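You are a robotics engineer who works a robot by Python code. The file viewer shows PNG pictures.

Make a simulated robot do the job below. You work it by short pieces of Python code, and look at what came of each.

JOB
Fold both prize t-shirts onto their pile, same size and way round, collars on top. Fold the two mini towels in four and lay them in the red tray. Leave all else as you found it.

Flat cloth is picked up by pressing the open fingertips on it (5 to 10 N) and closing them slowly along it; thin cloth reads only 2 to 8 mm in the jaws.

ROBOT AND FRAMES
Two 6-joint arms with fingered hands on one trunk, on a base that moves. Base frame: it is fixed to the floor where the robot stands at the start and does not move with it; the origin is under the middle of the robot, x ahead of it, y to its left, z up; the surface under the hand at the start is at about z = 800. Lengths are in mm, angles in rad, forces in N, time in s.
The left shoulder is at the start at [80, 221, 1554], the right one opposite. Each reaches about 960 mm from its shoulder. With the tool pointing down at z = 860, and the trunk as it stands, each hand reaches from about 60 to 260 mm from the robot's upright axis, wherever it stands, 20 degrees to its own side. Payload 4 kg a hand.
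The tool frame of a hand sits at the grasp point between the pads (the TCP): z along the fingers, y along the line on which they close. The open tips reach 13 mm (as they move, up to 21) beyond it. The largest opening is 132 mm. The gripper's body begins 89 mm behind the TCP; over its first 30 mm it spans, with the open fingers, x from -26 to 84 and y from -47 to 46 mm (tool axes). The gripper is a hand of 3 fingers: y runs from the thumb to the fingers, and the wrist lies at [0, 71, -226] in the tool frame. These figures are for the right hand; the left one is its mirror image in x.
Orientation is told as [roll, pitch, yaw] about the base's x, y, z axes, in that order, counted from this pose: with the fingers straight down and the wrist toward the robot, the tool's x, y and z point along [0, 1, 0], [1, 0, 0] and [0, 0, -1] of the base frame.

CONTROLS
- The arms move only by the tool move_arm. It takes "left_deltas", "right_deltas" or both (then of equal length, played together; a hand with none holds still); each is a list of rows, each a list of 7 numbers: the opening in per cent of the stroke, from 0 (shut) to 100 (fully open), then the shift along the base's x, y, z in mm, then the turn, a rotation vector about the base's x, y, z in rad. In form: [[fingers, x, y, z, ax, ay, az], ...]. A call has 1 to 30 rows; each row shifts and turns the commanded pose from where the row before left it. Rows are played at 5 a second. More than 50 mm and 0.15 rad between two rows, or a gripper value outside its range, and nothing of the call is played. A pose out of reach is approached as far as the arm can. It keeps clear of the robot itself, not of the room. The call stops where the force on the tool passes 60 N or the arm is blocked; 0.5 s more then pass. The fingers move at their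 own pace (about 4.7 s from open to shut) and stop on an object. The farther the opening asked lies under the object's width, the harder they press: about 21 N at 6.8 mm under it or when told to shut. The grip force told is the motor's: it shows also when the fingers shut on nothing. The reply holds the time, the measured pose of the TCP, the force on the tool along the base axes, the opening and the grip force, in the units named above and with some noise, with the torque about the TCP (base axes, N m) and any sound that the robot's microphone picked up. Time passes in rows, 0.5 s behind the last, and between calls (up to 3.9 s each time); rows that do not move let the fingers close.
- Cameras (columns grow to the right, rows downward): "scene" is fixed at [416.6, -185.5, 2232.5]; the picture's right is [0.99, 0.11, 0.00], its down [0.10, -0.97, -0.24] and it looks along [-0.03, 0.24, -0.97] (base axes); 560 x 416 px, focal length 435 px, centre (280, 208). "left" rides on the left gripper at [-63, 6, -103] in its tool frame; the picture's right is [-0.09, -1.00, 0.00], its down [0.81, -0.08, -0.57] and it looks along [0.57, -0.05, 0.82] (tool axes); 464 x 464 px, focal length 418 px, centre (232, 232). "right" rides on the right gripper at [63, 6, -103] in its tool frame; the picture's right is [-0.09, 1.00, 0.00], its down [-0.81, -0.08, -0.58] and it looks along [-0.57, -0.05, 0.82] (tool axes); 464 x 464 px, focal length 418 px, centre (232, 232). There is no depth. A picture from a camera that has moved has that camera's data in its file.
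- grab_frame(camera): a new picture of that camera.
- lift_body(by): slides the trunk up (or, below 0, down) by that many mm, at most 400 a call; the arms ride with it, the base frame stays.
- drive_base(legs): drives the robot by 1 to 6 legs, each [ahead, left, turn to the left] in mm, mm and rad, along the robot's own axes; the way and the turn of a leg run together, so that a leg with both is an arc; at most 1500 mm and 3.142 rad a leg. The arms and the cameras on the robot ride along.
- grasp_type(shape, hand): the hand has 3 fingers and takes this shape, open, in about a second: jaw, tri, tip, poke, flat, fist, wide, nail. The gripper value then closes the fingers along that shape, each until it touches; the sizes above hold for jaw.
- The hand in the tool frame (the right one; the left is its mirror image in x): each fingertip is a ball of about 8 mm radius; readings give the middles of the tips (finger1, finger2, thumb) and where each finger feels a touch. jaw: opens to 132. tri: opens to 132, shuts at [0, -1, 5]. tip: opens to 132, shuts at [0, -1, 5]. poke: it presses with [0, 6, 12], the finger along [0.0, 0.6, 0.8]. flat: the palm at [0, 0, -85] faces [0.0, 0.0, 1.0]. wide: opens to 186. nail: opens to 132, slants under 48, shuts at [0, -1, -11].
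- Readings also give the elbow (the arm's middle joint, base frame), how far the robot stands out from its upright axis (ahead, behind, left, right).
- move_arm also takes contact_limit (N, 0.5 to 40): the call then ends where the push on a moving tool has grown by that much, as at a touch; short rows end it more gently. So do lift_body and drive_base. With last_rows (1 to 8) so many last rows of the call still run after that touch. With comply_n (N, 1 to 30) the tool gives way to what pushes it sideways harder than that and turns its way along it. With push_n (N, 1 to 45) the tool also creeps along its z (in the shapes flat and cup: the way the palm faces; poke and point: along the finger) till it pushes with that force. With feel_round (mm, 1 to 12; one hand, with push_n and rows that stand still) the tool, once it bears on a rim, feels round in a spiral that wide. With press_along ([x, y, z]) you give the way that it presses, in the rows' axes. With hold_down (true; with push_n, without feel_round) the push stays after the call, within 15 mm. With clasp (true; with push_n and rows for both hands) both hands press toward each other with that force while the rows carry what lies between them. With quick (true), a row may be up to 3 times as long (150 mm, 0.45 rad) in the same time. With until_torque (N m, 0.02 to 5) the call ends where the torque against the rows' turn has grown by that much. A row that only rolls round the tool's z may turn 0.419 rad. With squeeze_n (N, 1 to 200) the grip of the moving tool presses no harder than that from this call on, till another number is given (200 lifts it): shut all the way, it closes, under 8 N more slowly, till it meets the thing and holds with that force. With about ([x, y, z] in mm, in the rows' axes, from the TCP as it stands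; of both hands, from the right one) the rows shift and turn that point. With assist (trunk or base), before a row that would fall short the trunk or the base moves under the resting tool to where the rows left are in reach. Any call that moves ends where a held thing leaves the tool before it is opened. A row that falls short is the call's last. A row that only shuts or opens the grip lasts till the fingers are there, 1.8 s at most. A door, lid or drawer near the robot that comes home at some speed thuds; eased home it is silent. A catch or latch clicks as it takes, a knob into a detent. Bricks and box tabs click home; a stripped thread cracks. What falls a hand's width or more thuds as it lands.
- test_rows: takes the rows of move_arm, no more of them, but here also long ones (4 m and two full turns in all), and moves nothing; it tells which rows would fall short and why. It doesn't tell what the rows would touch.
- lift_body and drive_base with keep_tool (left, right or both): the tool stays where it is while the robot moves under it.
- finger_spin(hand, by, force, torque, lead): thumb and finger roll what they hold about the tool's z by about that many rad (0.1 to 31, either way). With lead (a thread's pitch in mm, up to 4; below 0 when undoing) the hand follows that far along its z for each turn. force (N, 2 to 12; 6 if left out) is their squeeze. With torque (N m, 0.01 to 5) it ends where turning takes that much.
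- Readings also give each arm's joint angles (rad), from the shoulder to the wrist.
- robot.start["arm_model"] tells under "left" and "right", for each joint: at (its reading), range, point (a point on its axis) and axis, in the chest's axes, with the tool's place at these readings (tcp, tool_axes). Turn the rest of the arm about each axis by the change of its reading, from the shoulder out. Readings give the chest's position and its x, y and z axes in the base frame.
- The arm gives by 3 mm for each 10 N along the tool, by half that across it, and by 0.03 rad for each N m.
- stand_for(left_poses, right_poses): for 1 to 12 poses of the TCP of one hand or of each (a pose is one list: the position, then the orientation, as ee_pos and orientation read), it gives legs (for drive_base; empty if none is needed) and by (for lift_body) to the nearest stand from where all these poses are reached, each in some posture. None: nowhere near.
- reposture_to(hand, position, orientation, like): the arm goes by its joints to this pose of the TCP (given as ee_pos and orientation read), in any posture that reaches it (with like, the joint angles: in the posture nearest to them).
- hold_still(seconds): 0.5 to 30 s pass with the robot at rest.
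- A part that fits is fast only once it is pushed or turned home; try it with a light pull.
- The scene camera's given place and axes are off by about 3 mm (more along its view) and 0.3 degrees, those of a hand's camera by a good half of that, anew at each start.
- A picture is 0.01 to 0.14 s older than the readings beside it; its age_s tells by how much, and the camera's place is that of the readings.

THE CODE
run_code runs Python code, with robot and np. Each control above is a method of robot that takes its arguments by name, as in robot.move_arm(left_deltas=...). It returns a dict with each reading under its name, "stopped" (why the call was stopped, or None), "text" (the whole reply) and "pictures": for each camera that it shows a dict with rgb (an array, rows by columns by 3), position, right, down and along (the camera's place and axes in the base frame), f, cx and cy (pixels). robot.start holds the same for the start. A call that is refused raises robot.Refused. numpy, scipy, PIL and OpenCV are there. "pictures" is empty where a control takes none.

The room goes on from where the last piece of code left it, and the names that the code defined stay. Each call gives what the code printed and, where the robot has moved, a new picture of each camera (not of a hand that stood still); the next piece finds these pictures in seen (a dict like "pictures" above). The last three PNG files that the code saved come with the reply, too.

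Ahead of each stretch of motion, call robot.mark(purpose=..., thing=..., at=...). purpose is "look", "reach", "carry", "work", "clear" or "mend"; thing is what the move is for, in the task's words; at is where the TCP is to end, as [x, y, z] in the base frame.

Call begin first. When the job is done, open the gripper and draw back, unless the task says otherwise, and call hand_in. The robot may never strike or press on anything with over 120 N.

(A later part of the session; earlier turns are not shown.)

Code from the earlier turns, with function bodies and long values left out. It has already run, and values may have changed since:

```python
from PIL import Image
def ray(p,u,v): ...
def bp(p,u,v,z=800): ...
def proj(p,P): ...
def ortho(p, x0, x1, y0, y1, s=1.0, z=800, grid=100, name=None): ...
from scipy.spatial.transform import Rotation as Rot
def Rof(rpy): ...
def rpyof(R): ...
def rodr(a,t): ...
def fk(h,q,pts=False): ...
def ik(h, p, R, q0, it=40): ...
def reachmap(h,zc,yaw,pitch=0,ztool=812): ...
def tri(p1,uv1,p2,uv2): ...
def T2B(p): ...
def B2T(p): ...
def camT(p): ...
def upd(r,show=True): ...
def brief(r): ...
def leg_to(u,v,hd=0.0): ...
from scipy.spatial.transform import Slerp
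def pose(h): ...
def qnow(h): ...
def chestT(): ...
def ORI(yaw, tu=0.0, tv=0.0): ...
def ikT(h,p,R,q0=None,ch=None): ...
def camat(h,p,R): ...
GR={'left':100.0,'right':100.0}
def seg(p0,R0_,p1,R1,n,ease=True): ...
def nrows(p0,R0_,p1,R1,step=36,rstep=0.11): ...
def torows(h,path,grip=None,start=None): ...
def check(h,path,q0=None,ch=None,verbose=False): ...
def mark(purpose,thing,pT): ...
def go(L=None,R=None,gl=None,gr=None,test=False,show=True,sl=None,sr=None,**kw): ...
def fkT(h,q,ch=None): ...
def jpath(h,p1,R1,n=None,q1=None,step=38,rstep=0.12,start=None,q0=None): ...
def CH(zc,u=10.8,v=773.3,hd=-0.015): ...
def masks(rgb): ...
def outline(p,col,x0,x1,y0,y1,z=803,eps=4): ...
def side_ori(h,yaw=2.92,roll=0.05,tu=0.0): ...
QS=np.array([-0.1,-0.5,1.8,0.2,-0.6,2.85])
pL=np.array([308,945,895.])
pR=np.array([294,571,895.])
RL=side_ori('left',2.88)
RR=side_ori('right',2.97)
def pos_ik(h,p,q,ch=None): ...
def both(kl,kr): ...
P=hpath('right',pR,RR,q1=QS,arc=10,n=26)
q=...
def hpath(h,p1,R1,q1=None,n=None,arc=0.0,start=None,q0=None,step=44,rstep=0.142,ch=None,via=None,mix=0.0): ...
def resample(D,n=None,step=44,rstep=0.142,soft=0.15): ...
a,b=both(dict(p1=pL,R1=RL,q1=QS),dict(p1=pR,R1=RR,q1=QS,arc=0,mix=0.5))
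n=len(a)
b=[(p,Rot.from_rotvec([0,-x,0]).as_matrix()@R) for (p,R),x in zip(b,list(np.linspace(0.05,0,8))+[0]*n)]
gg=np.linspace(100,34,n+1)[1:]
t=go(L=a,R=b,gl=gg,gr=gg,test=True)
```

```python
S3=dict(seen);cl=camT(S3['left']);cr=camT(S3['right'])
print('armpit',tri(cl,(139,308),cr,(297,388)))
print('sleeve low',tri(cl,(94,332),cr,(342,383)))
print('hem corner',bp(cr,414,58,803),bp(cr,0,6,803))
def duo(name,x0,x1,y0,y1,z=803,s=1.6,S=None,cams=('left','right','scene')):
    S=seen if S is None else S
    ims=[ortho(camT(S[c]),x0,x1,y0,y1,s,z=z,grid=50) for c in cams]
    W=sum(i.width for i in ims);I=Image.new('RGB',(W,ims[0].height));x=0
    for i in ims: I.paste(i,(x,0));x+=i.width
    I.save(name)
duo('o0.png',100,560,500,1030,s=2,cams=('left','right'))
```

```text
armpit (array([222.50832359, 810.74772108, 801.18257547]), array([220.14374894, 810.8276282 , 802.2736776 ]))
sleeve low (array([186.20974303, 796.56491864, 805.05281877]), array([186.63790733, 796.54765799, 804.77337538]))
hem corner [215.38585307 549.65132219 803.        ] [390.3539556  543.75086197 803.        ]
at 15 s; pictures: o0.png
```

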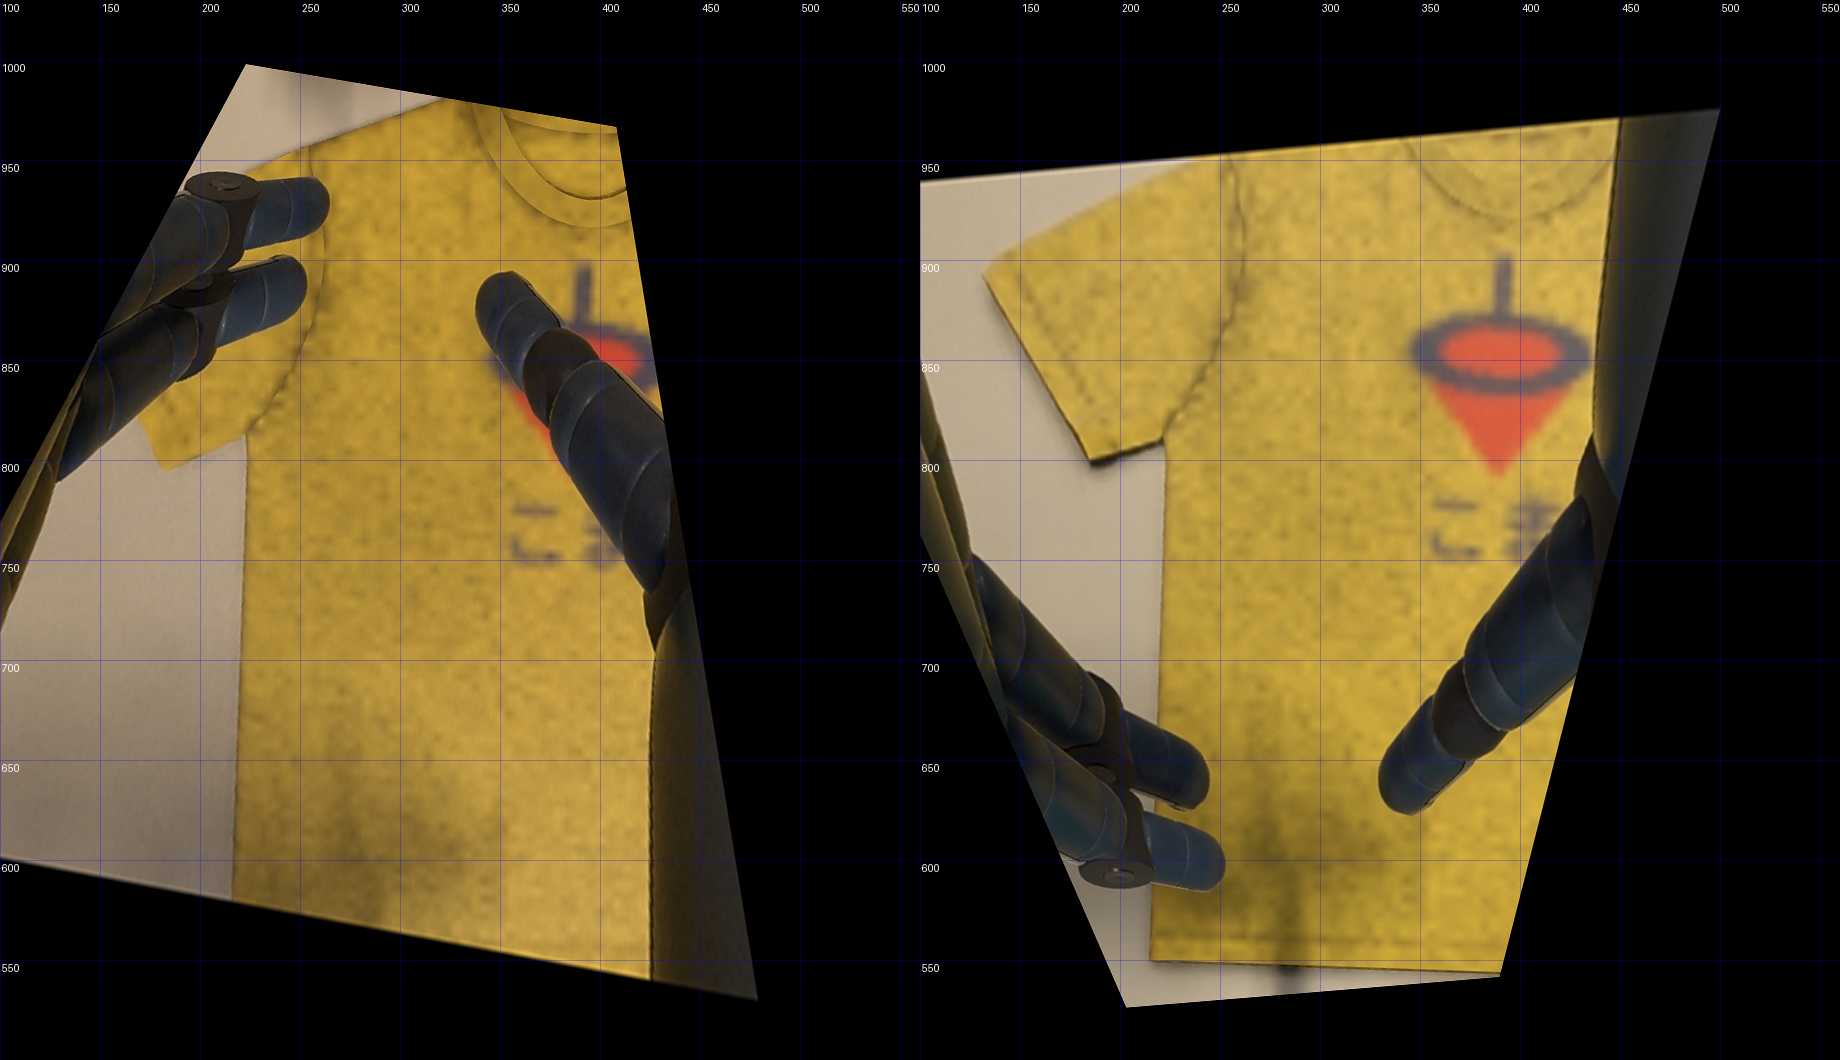

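```python
def line(h,p1,R1=None,n=None,step=30):
    p0,R0_=pose(h); R1=R0_ if R1 is None else R1
    return seg(p0,R0_,np.array(p1,float),R1,n or nrows(p0,R0_,p1,R1,step))
def still(g): return [[float(x),0,0,0,0,0,0] for x in g]
def touches(r):
    for ln in r['text'].split('\n'):
        if any(w in ln for w in ('touch','tips','sound','push','note')): print('   ',ln)
def pinch(hands=('left','right'),F=7,g0=None,wait=5,nclose=10,tail=2,**kw):
    a={}
    for h in hands:
        g=GR[h] if g0 is None else g0
        a[h+'_deltas']=still([g]*wait+list(np.linspace(g,0,nclose+1)[1:])+[0]*tail); GR[h]=0.0
    r=upd(robot.move_arm(push_n=F,**a,**kw)); touches(r); return r
gL=np.array([307,936,820.]);gR=np.array([292,573,820.])
mark('reach','yellow t-shirt, near fold line',gL)
r=go(L=line('left',gL,RL,4),R=line('right',gR,RR,4))
touches(r)
r=pinch()
print(r['text'])
```

```text
t 16.1 stopped: None
  left T [307.2 935.9 819.3] rpyT [0.051 0.016 2.88 ] F [ 0.  -0.5  0.4] gap 45.2 grip 0.2 q [-0.171, -0.518, 0.0, 1.695, 0.192, -0.473, 2.95]
  right T [291.9 573.2 820. ] rpyT [-0.051  0.009 -2.968] F [0.3 0.1 0.8] gap 45.2 grip 0.1 q [0.005, -0.545, 0.0, 1.712, 0.349, -0.501, 2.714]
  base T [ 10.8 773.3] head -0.015 chest [187.9, 751.8, 1554.2]
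    left_fingertips: [[-12.2, 31.4, 5.4], [12.3, 31.5, 5.4], [-0.5, -31.4, 3.8]]
    right_fingertips: [[12.2, 29.6, 5.1], [-11.2, 30.4, 4.8], [0.0, -31.4, 3.5]]
t 23.0 stopped: None
  left T [307.3 936.3 813.1] rpyT [0.051 0.017 2.882] F [-1.5  0.1  7.6] gap 9.0 grip 20.9 q [-0.168, -0.508, 0.0, 1.669, 0.202, -0.456, 2.937]
  right T [291.6 573.  812.7] rpyT [-0.047  0.007 -2.97 ] F [-1.   0.4  8.3] gap 8.0 grip 20.8 q [0.002, -0.534, 0.0, 1.682, 0.349, -0.482, 2.714]
  base T [ 10.8 773.3] head -0.015 chest [186.9, 752.2, 1554.3]
    left_fingertips: [[-12.3, 7.1, 2.9], [11.5, 7.0, 3.3], [0.1, -7.4, 1.1]]
    right_fingertips: [[11.3, 5.9, 2.1], [-12.6, 6.9, 3.5], [-0.2, -5.5, -0.1]]
time_s: 23.0
left_ee_pos: [516.0, 839.5, 813.1]
left_orientation: [0.051, 0.017, 2.648]
left_force: [-1.4, 0.4, 7.6]
left_mean force: [-0.77, -0.09, 6.04]
left_wrist_torque: [0.06, 0.0, 0.01]
left_finger_gap: 9.0
left_grasp_force: 20.9
left_shape: jaw
left_fingertips: [[-12.3, 7.1, 2.9], [11.5, 7.0, 3.3], [0.1, -7.4, 1.1]]
left_joint angles: [-0.168, -0.508, 0.0, 1.669, 0.202, -0.456, 2.937]
left_elbow: [184.0, 1007.0, 1208.0]
right_ee_pos: [416.5, 489.8, 812.7]
right_orientation: [-0.047, 0.007, 3.079]
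right_force: [-0.9, 0.6, 8.3]
right_mean force: [-0.1, 0.23, 5.87]
right_wrist_torque: [-0.03, 0.08, -0.03]
right_finger_gap: 8.0
right_grasp_force: 20.8
right_shape: jaw
right_fingertips: [[11.3, 5.9, 2.1], [-12.6, 6.9, 3.5], [-0.2, -5.5, -0.1]]
right_joint angles: [0.002, -0.534, 0.0, 1.682, 0.349, -0.482, 2.714]
right_elbow: [57.0, 558.0, 1212.0]
left joints allow a turn about the tool's z of: [0.0, 0.0]
right joints allow a turn about the tool's z of: [0.0, 0.0]
trunk travel left (down, up): [-807.0, 33.0]
robot x, y, heading: [189.8, 749.7, -0.249]
stands out: [350.0, 290.0, 300.0, 290.0]
chest position: [186.9, 752.2, 1554.3]
chest axes: [[0.9684, -0.2493, 0.0007], [0.2493, 0.9684, -0.0001], [-0.0006, 0.0003, 1.0]]
at 23 s; pictures: scene, right, left
```

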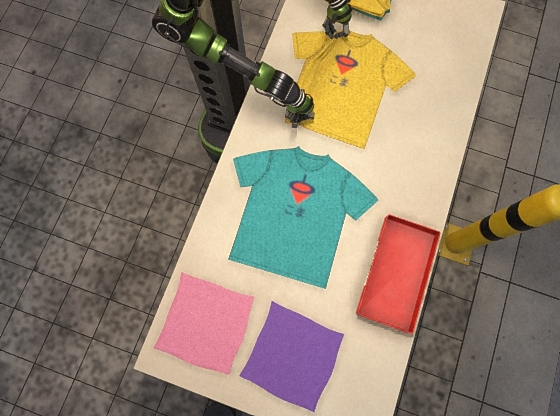

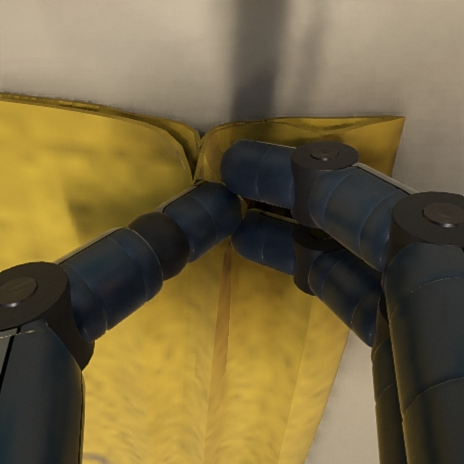

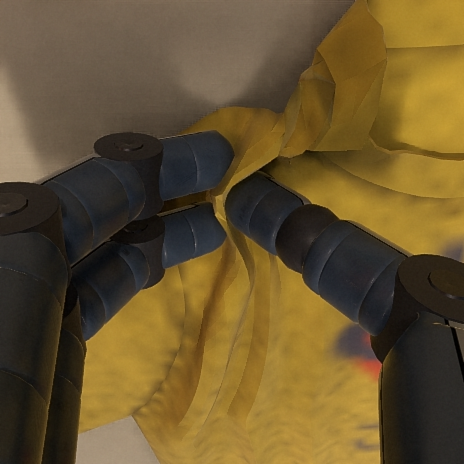

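```python
def big(cam,name,box=None,k=3,gain=1.0,S=None):
    im=(seen if S is None else S)[cam]['rgb']
    if box: im=im[box[1]:box[3],box[0]:box[2]]
    im=(255*np.clip((im/255.)**(1/gain),0,1)).astype(np.uint8)
    Image.fromarray(im).resize((im.shape[1]*k,im.shape[0]*k),Image.LANCZOS).save(name)
big('right','o0.png',gain=1.4);big('left','o1.png',gain=1.4)
ortho(camT(seen['scene']),50,750,480,1100,1.6,z=803,name='o2.png')
```

```text
at 23 s; pictures: o0.png, o1.png, o2.png
```

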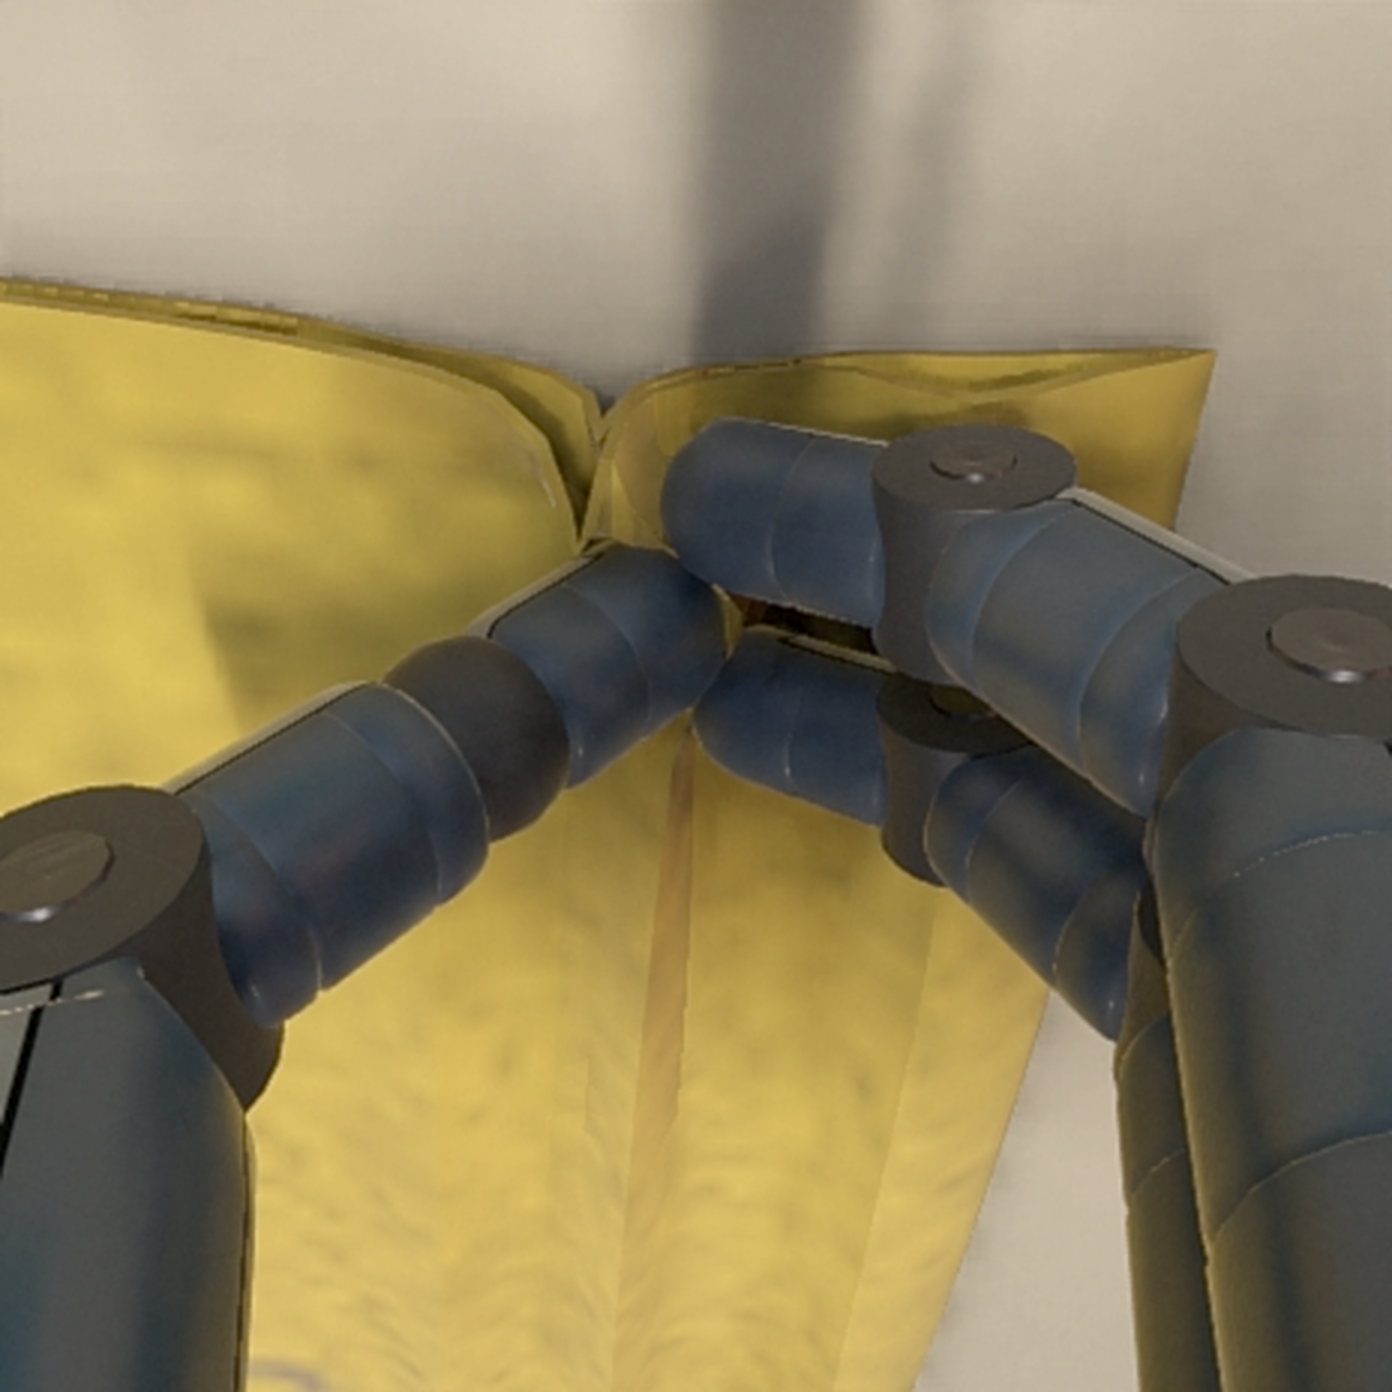

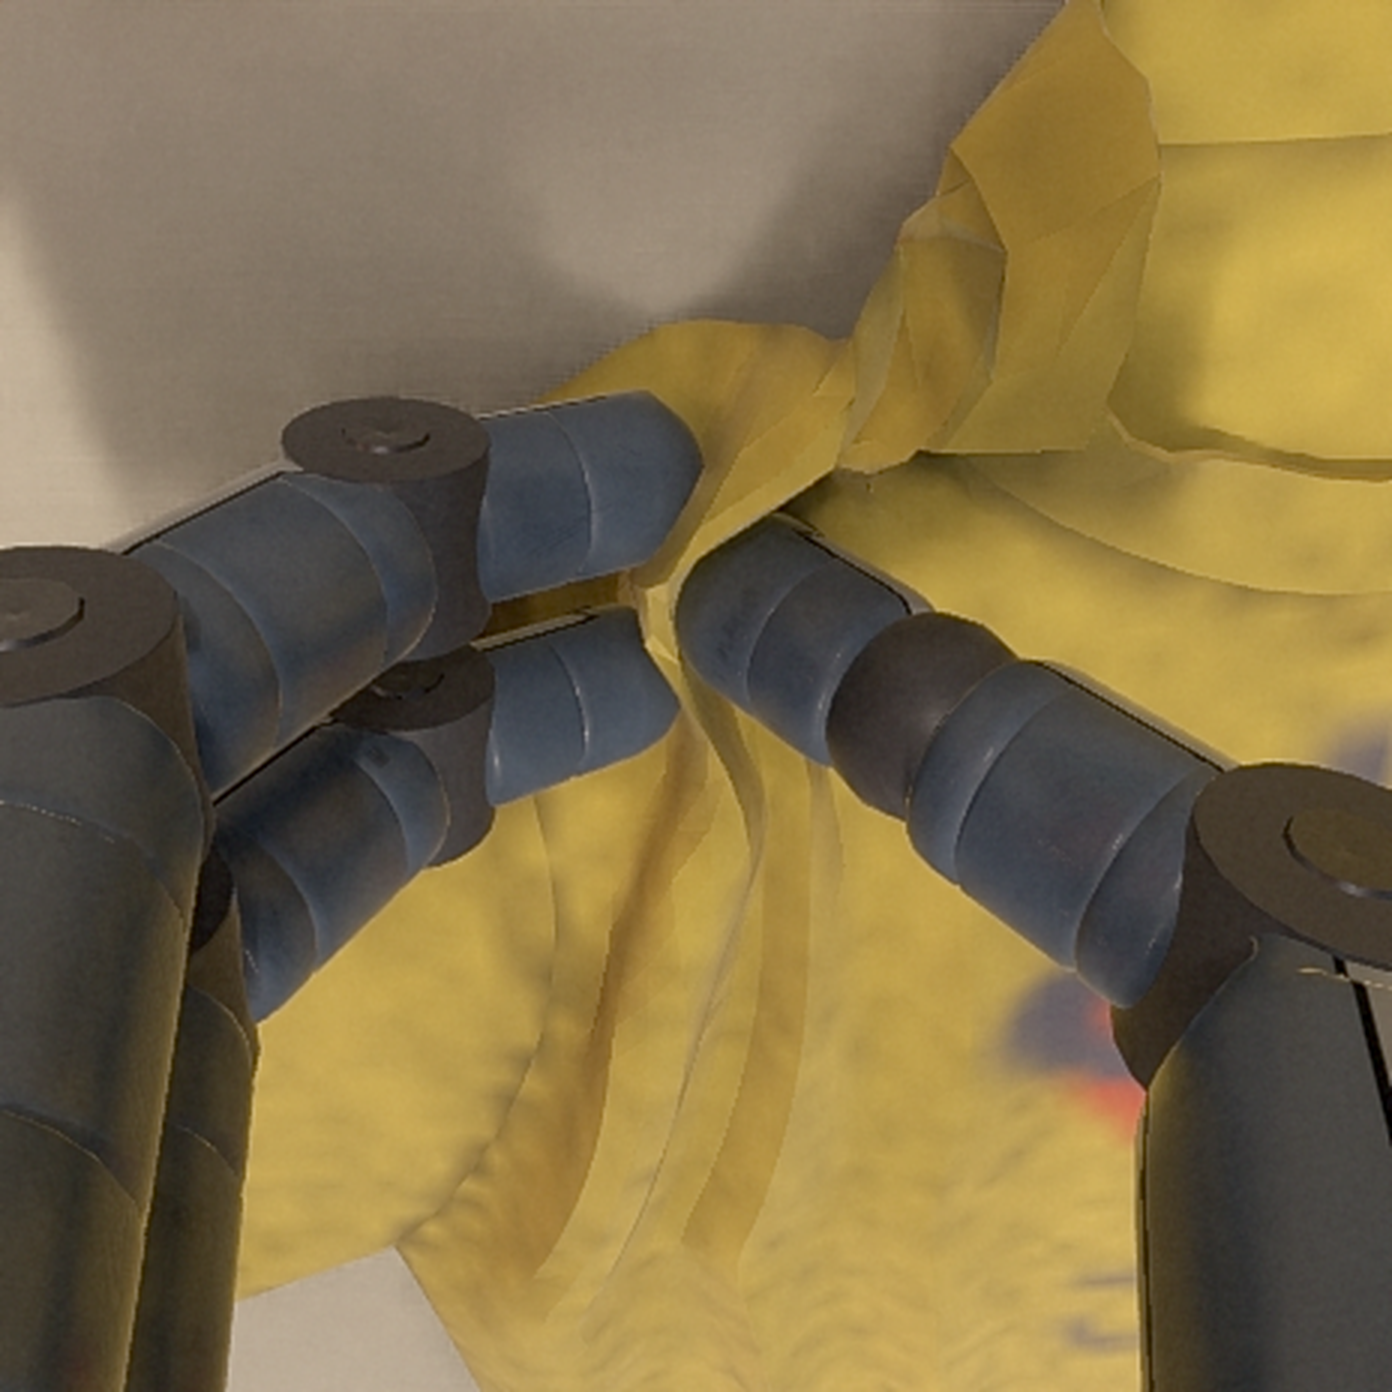

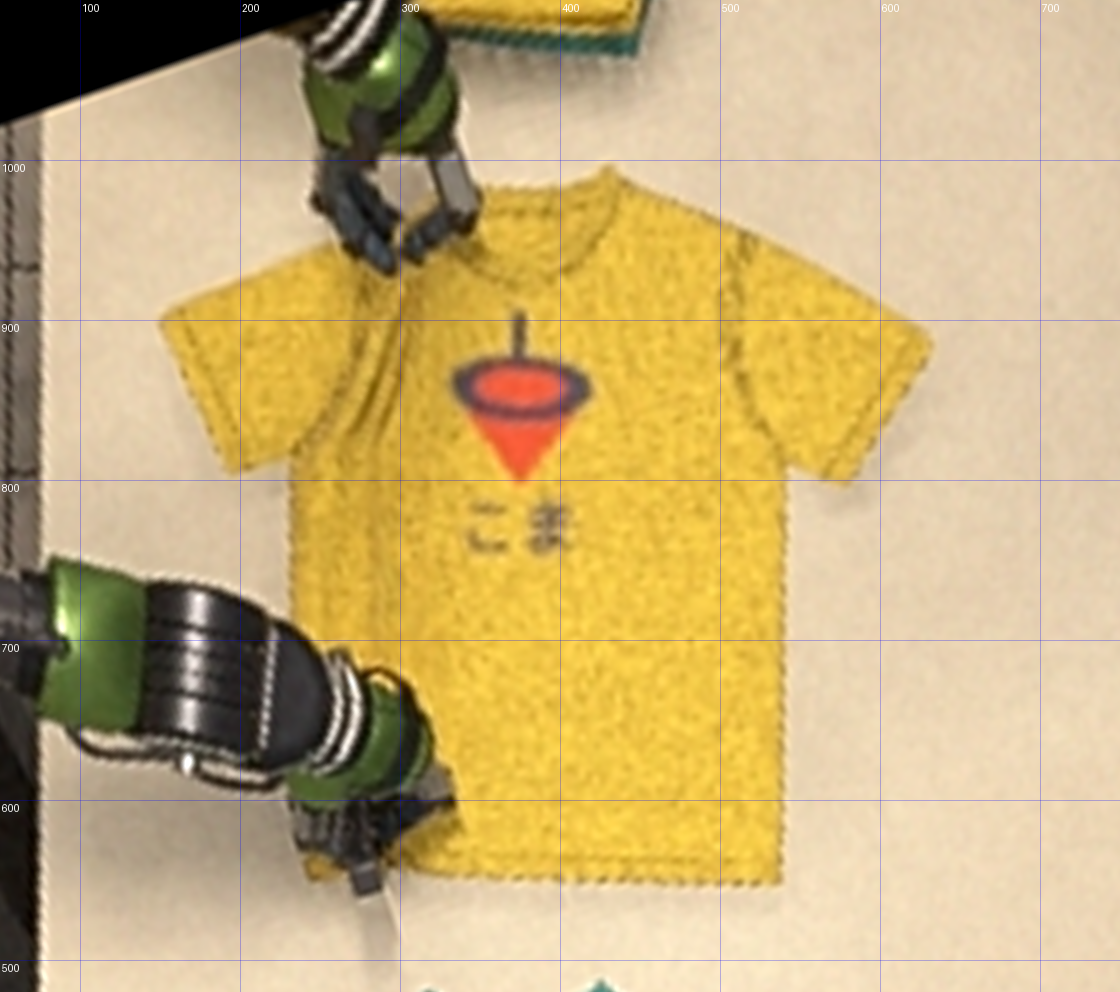

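```python
def poly(h,pts,oris=None,n=None,step=20,soft=0.3):
    p0,R0_=pose(h)
    D=[(p0,R0_)]+[(np.array(p,float),R0_ if oris is None else oris[i]) for i,p in enumerate(pts)]
    return resample(D,n,step,0.12,soft)
pl0=pose('left')[0];pr0=pose('right')[0]
off=[np.array(o,float) for o in ((0,0,12),(8,0,40),(25,0,80))]
RLa=side_ori('left',2.85);RRa=side_ori('right',2.93)
a=poly('left',[pl0+o for o in off],[RL,RL,RLa],n=6);b=poly('right',[pr0+o for o in off],[RR,RR,RRa],n=6)
print(check('left',a),check('right',b))
mark('work','yellow t-shirt, fold near side under',a[-1][0])
r=go(L=a,R=b);touches(r)
```

```text
(np.True_, np.float64(0.04), np.float64(0.05), array([-0.12806445, -0.51765639,  1.92390715,  0.20167194, -0.71633422,
        2.90925534])) (np.True_, np.float64(0.215), np.float64(0.05), array([ 0.01467029, -0.54562869,  1.93861676,  0.29332753, -0.73139227,
        2.76377283]))
t 24.6 stopped: None
  left T [331.7 936.1 890.4] rpyT [0.045 0.014 2.85 ] F [-0.3 -0.7 -0.9] gap 5.6 grip 21.5 q [-0.138, -0.529, 0.0, 1.927, 0.19, -0.702, 2.922]
  right T [316.7 573.6 890.4] rpyT [-0.047  0.007 -2.934] F [ 0.2  0.3 -0.3] gap 8.0 grip 21.5 q [0.009, -0.555, 0.0, 1.941, 0.286, -0.719, 2.773]
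  base T [ 10.8 773.3] head -0.015 chest [188.2, 751.7, 1554.2]
    left_fingertips: [[-12.3, 7.1, 2.9], [11.7, 6.6, 4.1], [0.2, -6.0, 0.9]]
    right_fingertips: [[11.3, 5.9, 2.1], [-12.3, 6.6, 3.1], [0.7, -4.8, 0.2]]
at 25 s; pictures: scene, right, left
```

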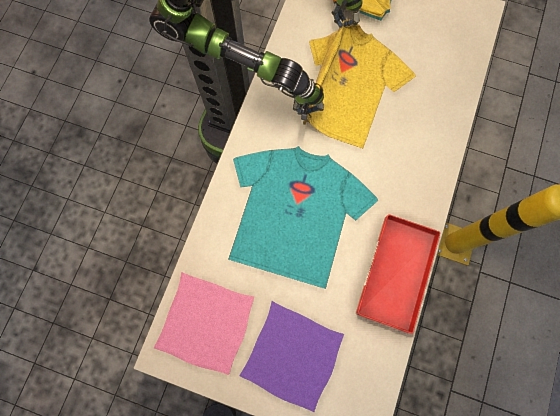

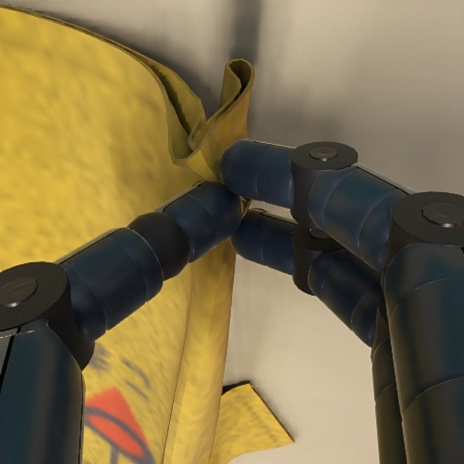

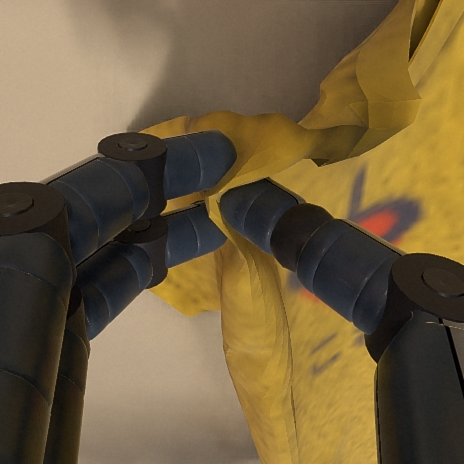

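```python
big('right','o0.png',gain=1.4);big('left','o1.png',gain=1.4)
ortho(camT(seen['scene']),50,750,480,1100,1.6,z=803,name='o2.png')
```

```text
at 25 s; pictures: o0.png, o1.png, o2.png
```

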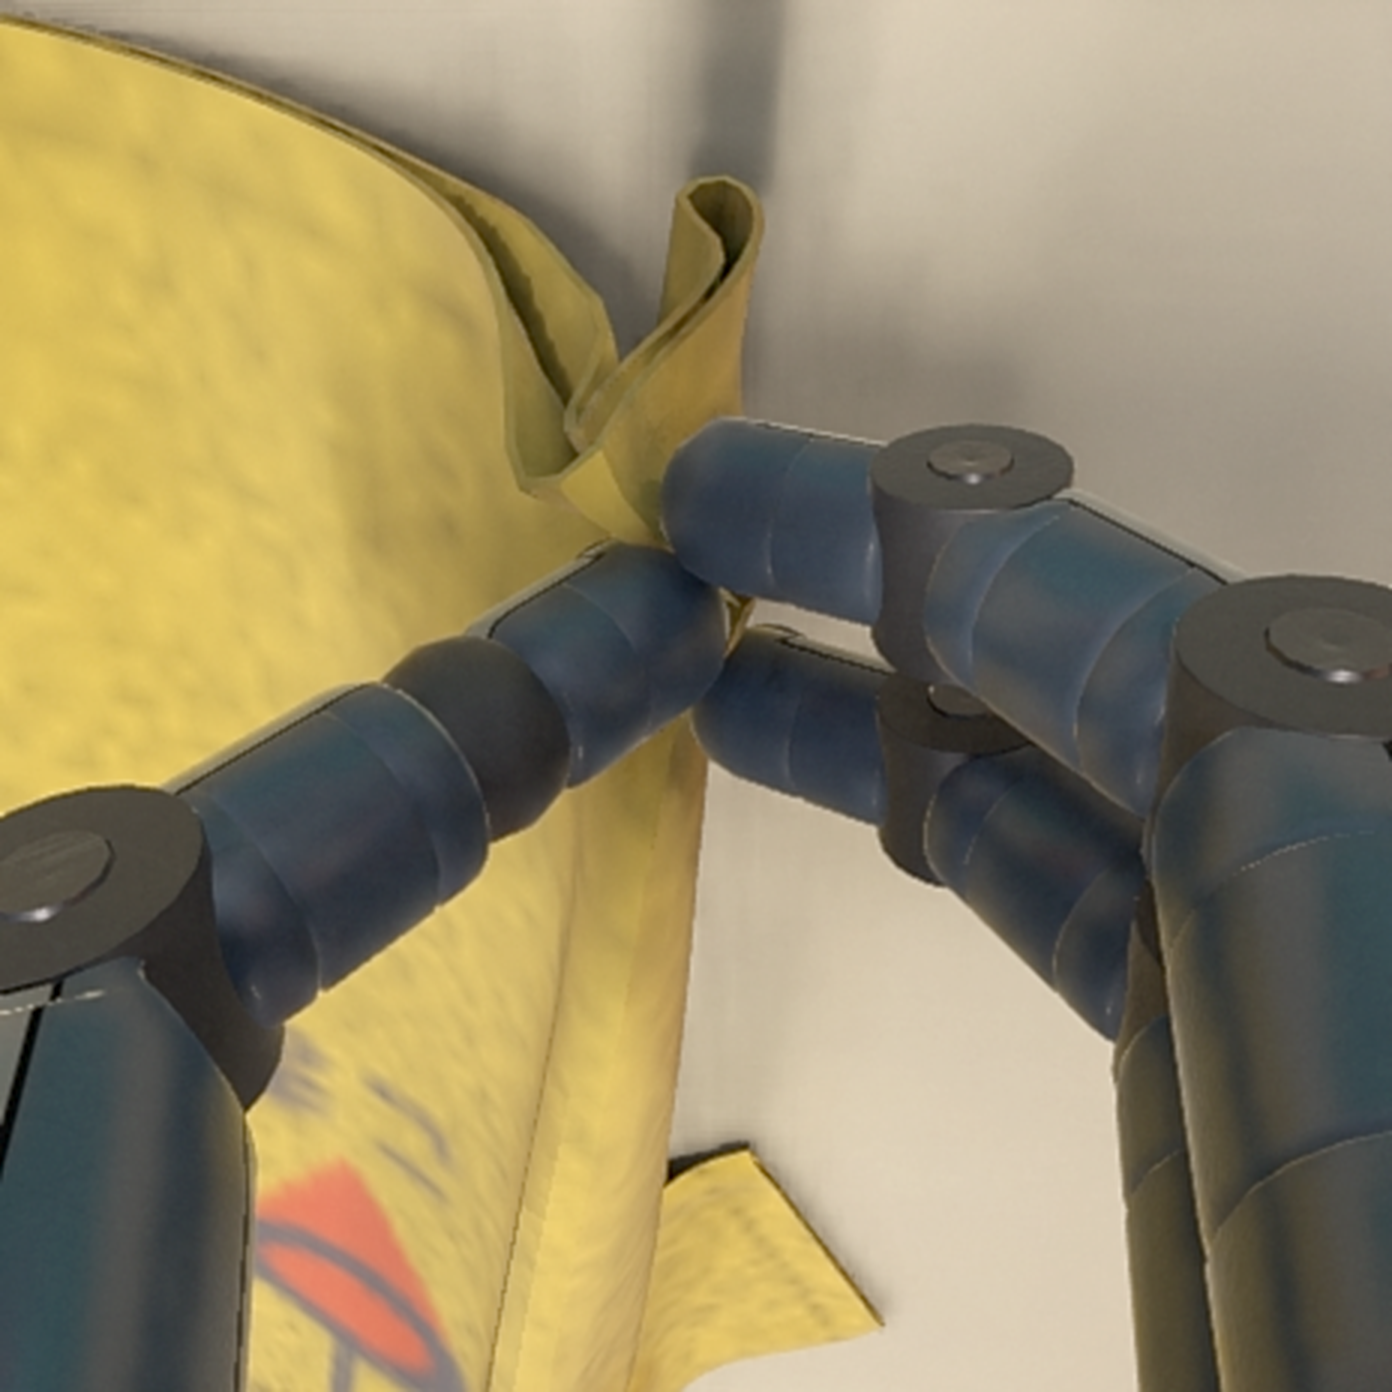

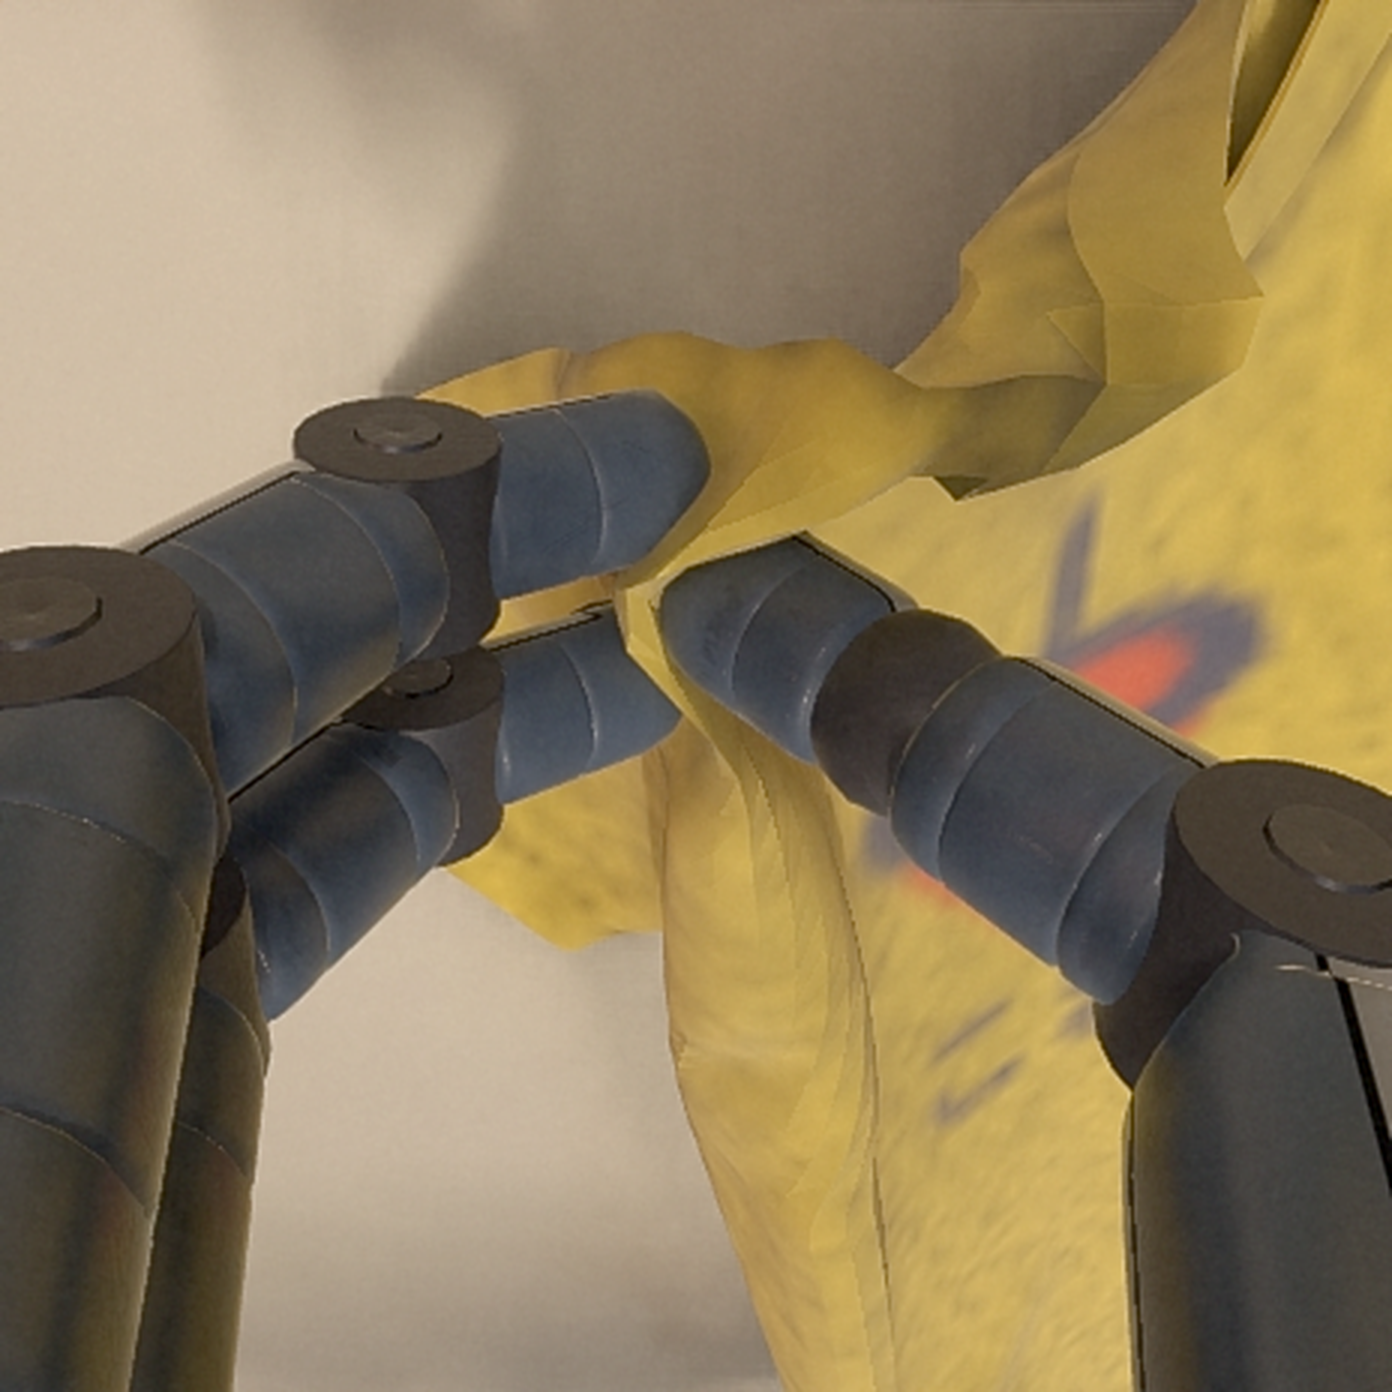

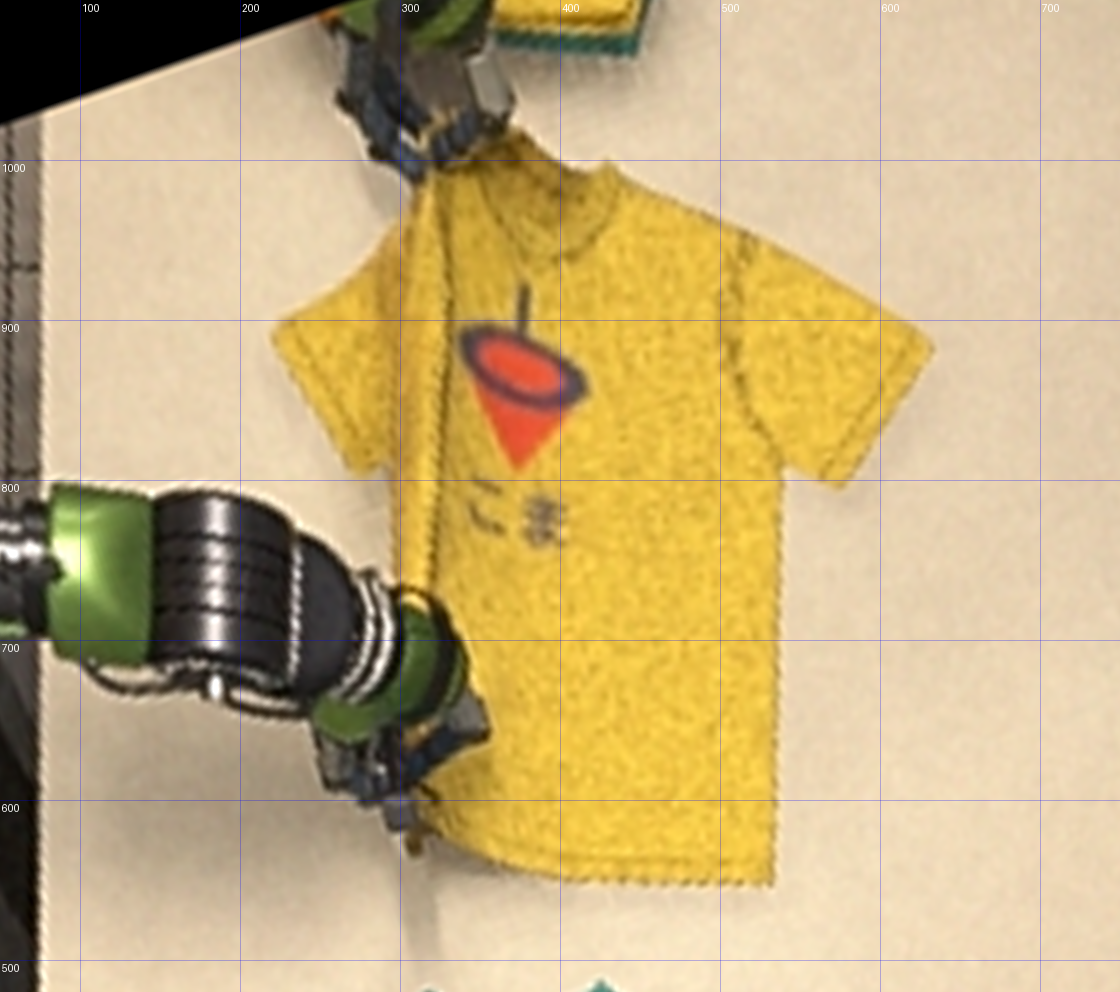

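```python
RLb=side_ori('left',2.78);RRb=side_ori('right',2.85)
off=[np.array(o,float) for o in ((60,0,125),(110,0,165),(160,0,190))]
dd=lambda o: np.array([o[0],-0.03*o[0],o[2]])
a=poly('left',[pl0+dd(o) for o in off],[RLa,RLb,RLb],n=8);b=poly('right',[pr0+dd(o) for o in off],[RRa,RRb,RRb],n=8)
print(check('left',a),check('right',b))
t=go(L=a,R=b,test=True)
if 'every row is in reach' in t['text']:
    mark('work','yellow t-shirt, fold near side under',a[-1][0])
    r=go(L=a,R=b);touches(r)
```

```text
(np.True_, np.float64(0.077), np.float64(0.07), array([-0.06469697, -0.17283974,  1.99264012,  0.23878505, -1.14428591,
        2.8577578 ])) (np.True_, np.float64(0.187), np.float64(0.07), array([ 0.0332522 , -0.19942101,  2.01683989,  0.2799831 , -1.1614953 ,
        2.79245942]))
every row is in reach
left fingertips at the last pose, as now bent (base frame): [[672.0, 811.0, 999.0], [658.0, 791.0, 999.0], [676.0, 794.0, 1002.0]]
right fingertips at the last pose, as now bent (base frame): [[566.0, 435.0, 1000.0], [564.0, 459.0, 1000.0], [576.0, 448.0, 1003.0]]
t 28.0 stopped: None
  left T [ 467.5  931.4 1002.7] rpyT [0.052 0.016 2.786] F [-0.2 -0.5 -0.9] gap 5.6 grip 21.1 q [-0.065, -0.185, 0.0, 2.007, 0.237, -1.145, 2.866]
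  right T [ 452.   568.  1002.5] rpyT [-0.049  0.017 -2.852] F [0.1 0.6 0.1] gap 8.0 grip 20.8 q [0.037, -0.215, 0.0, 2.033, 0.284, -1.157, 2.787]
  base T [ 10.8 773.3] head -0.015 chest [189.6, 751.2, 1554.2]
    left_fingertips: [[-12.3, 7.1, 2.9], [11.7, 6.6, 4.1], [0.2, -6.0, 0.9]]
    right_fingertips: [[11.3, 5.9, 2.1], [-12.3, 6.6, 3.1], [0.7, -4.8, 0.2]]
at 28 s; pictures: scene, right, left
```

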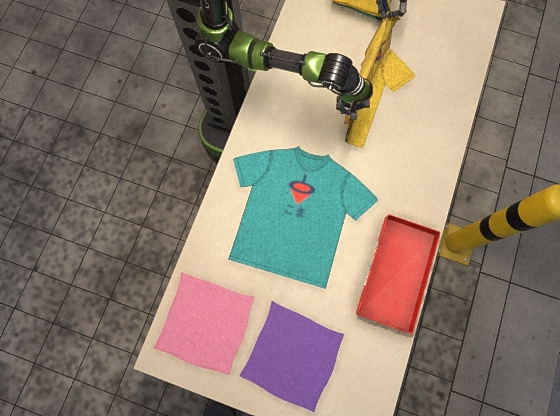

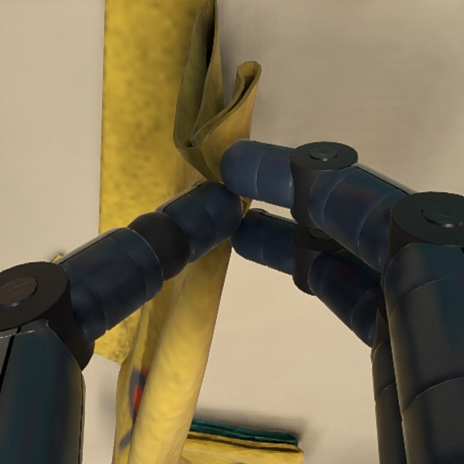

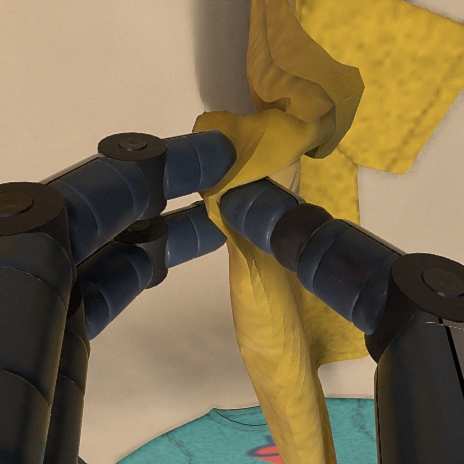

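```python
off=[np.array(o,float) for o in ((130,0,168),(30,0,74))]
a=poly('left',[pl0+dd(o) for o in off],[RLb,RLa],n=11,step=20,soft=0.15);b=poly('right',[pr0+dd(o) for o in off],[RRb,RRa],n=11,soft=0.15)
print(check('left',a),check('right',b))
mark('work','yellow t-shirt, fold near side under',pl0+dd([-38,0,9]))
r=go(L=a,R=b)
```

```text
(np.True_, np.float64(0.095), np.float64(0.05), array([-0.12926644, -0.50583867,  1.90093895,  0.20354829, -0.7032907 ,
        2.90700879])) (np.True_, np.float64(0.219), np.float64(0.05), array([ 0.0179454 , -0.53380749,  1.91618322,  0.30011247, -0.72034746,
        2.753662  ]))
t 31.6 stopped: None
  left T [337.2 935.2 887.3] rpyT [0.049 0.017 2.845] F [ 0.5 -0.4 -0.5] gap 5.6 grip 20.9 q [-0.133, -0.513, 0.0, 1.908, 0.208, -0.698, 2.902]
  right T [321.  572.4 887.1] rpyT [-0.049  0.012 -2.927] F [ 0.3 -0.2  0.2] gap 8.0 grip 20.4 q [0.023, -0.543, 0.0, 1.923, 0.312, -0.717, 2.738]
  base T [ 10.8 773.3] head -0.015 chest [188.0, 751.8, 1554.2]
at 32 s; pictures: scene, right, left
```

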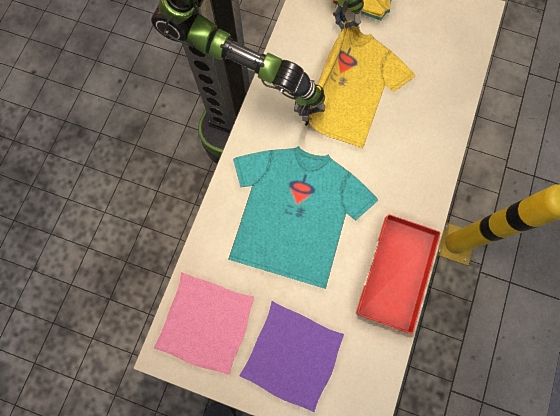

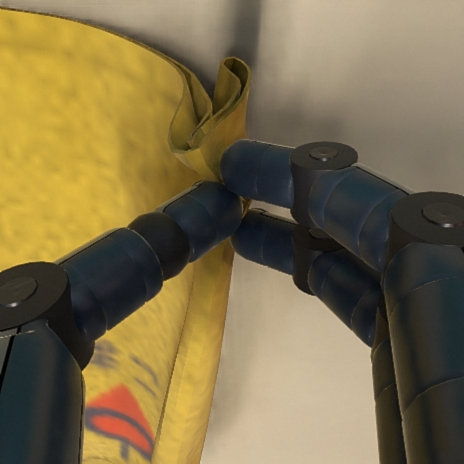

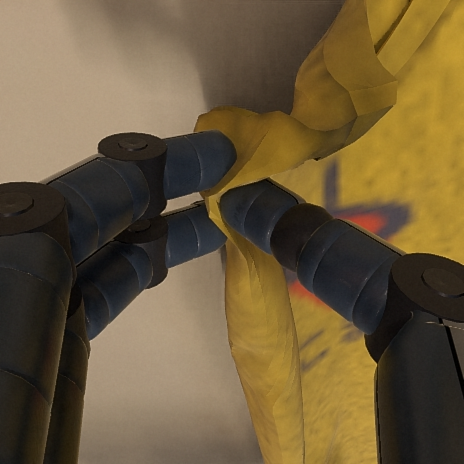

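```python
off=[np.array(o,float) for o in ((-10,0,40),(-48,0,11))]
a=poly('left',[pl0+dd(o) for o in off],[RLa,RLa],n=7,soft=0.3);b=poly('right',[pr0+dd(o) for o in off],[RRa,RRa],n=7,soft=0.3)
print(check('left',a),check('right',b))
t=go(L=a,R=b,test=True)
if 'every row is in reach' in t['text']:
    r=go(L=a,R=b)
```

```text
(np.True_, np.float64(0.036), np.float64(0.05), array([-0.21627924, -0.62253442,  1.75393185,  0.18035072, -0.42974701,
        2.96557084])) (np.True_, np.float64(0.268), np.float64(0.04), array([ 0.02454299, -0.6492991 ,  1.76325526,  0.45234043, -0.47312338,
        2.56874932]))
every row is in reach
left fingertips at the last pose, as now bent (base frame): [[470.0, 866.0, 820.0], [458.0, 845.0, 820.0], [475.0, 849.0, 823.0]]
right fingertips at the last pose, as now bent (base frame): [[364.0, 490.0, 821.0], [365.0, 514.0, 821.0], [375.0, 502.0, 823.0]]
t 33.7 stopped: None
  left T [259.7 938.2 824.2] rpyT [0.042 0.012 2.854] F [ 0.4 -0.7  0. ] gap 5.6 grip 21.1 q [-0.239, -0.628, 0.0, 1.759, 0.126, -0.424, 3.032]
  right T [243.7 574.3 823.9] rpyT [-0.051  0.014 -2.926] F [0.9 0.3 0.5] gap 8.0 grip 21.0 q [0.04, -0.658, 0.0, 1.768, 0.485, -0.473, 2.524]
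  base T [ 10.8 773.3] head -0.015 chest [187.4, 752.2, 1554.2]
at 34 s; pictures: scene, right, left
```

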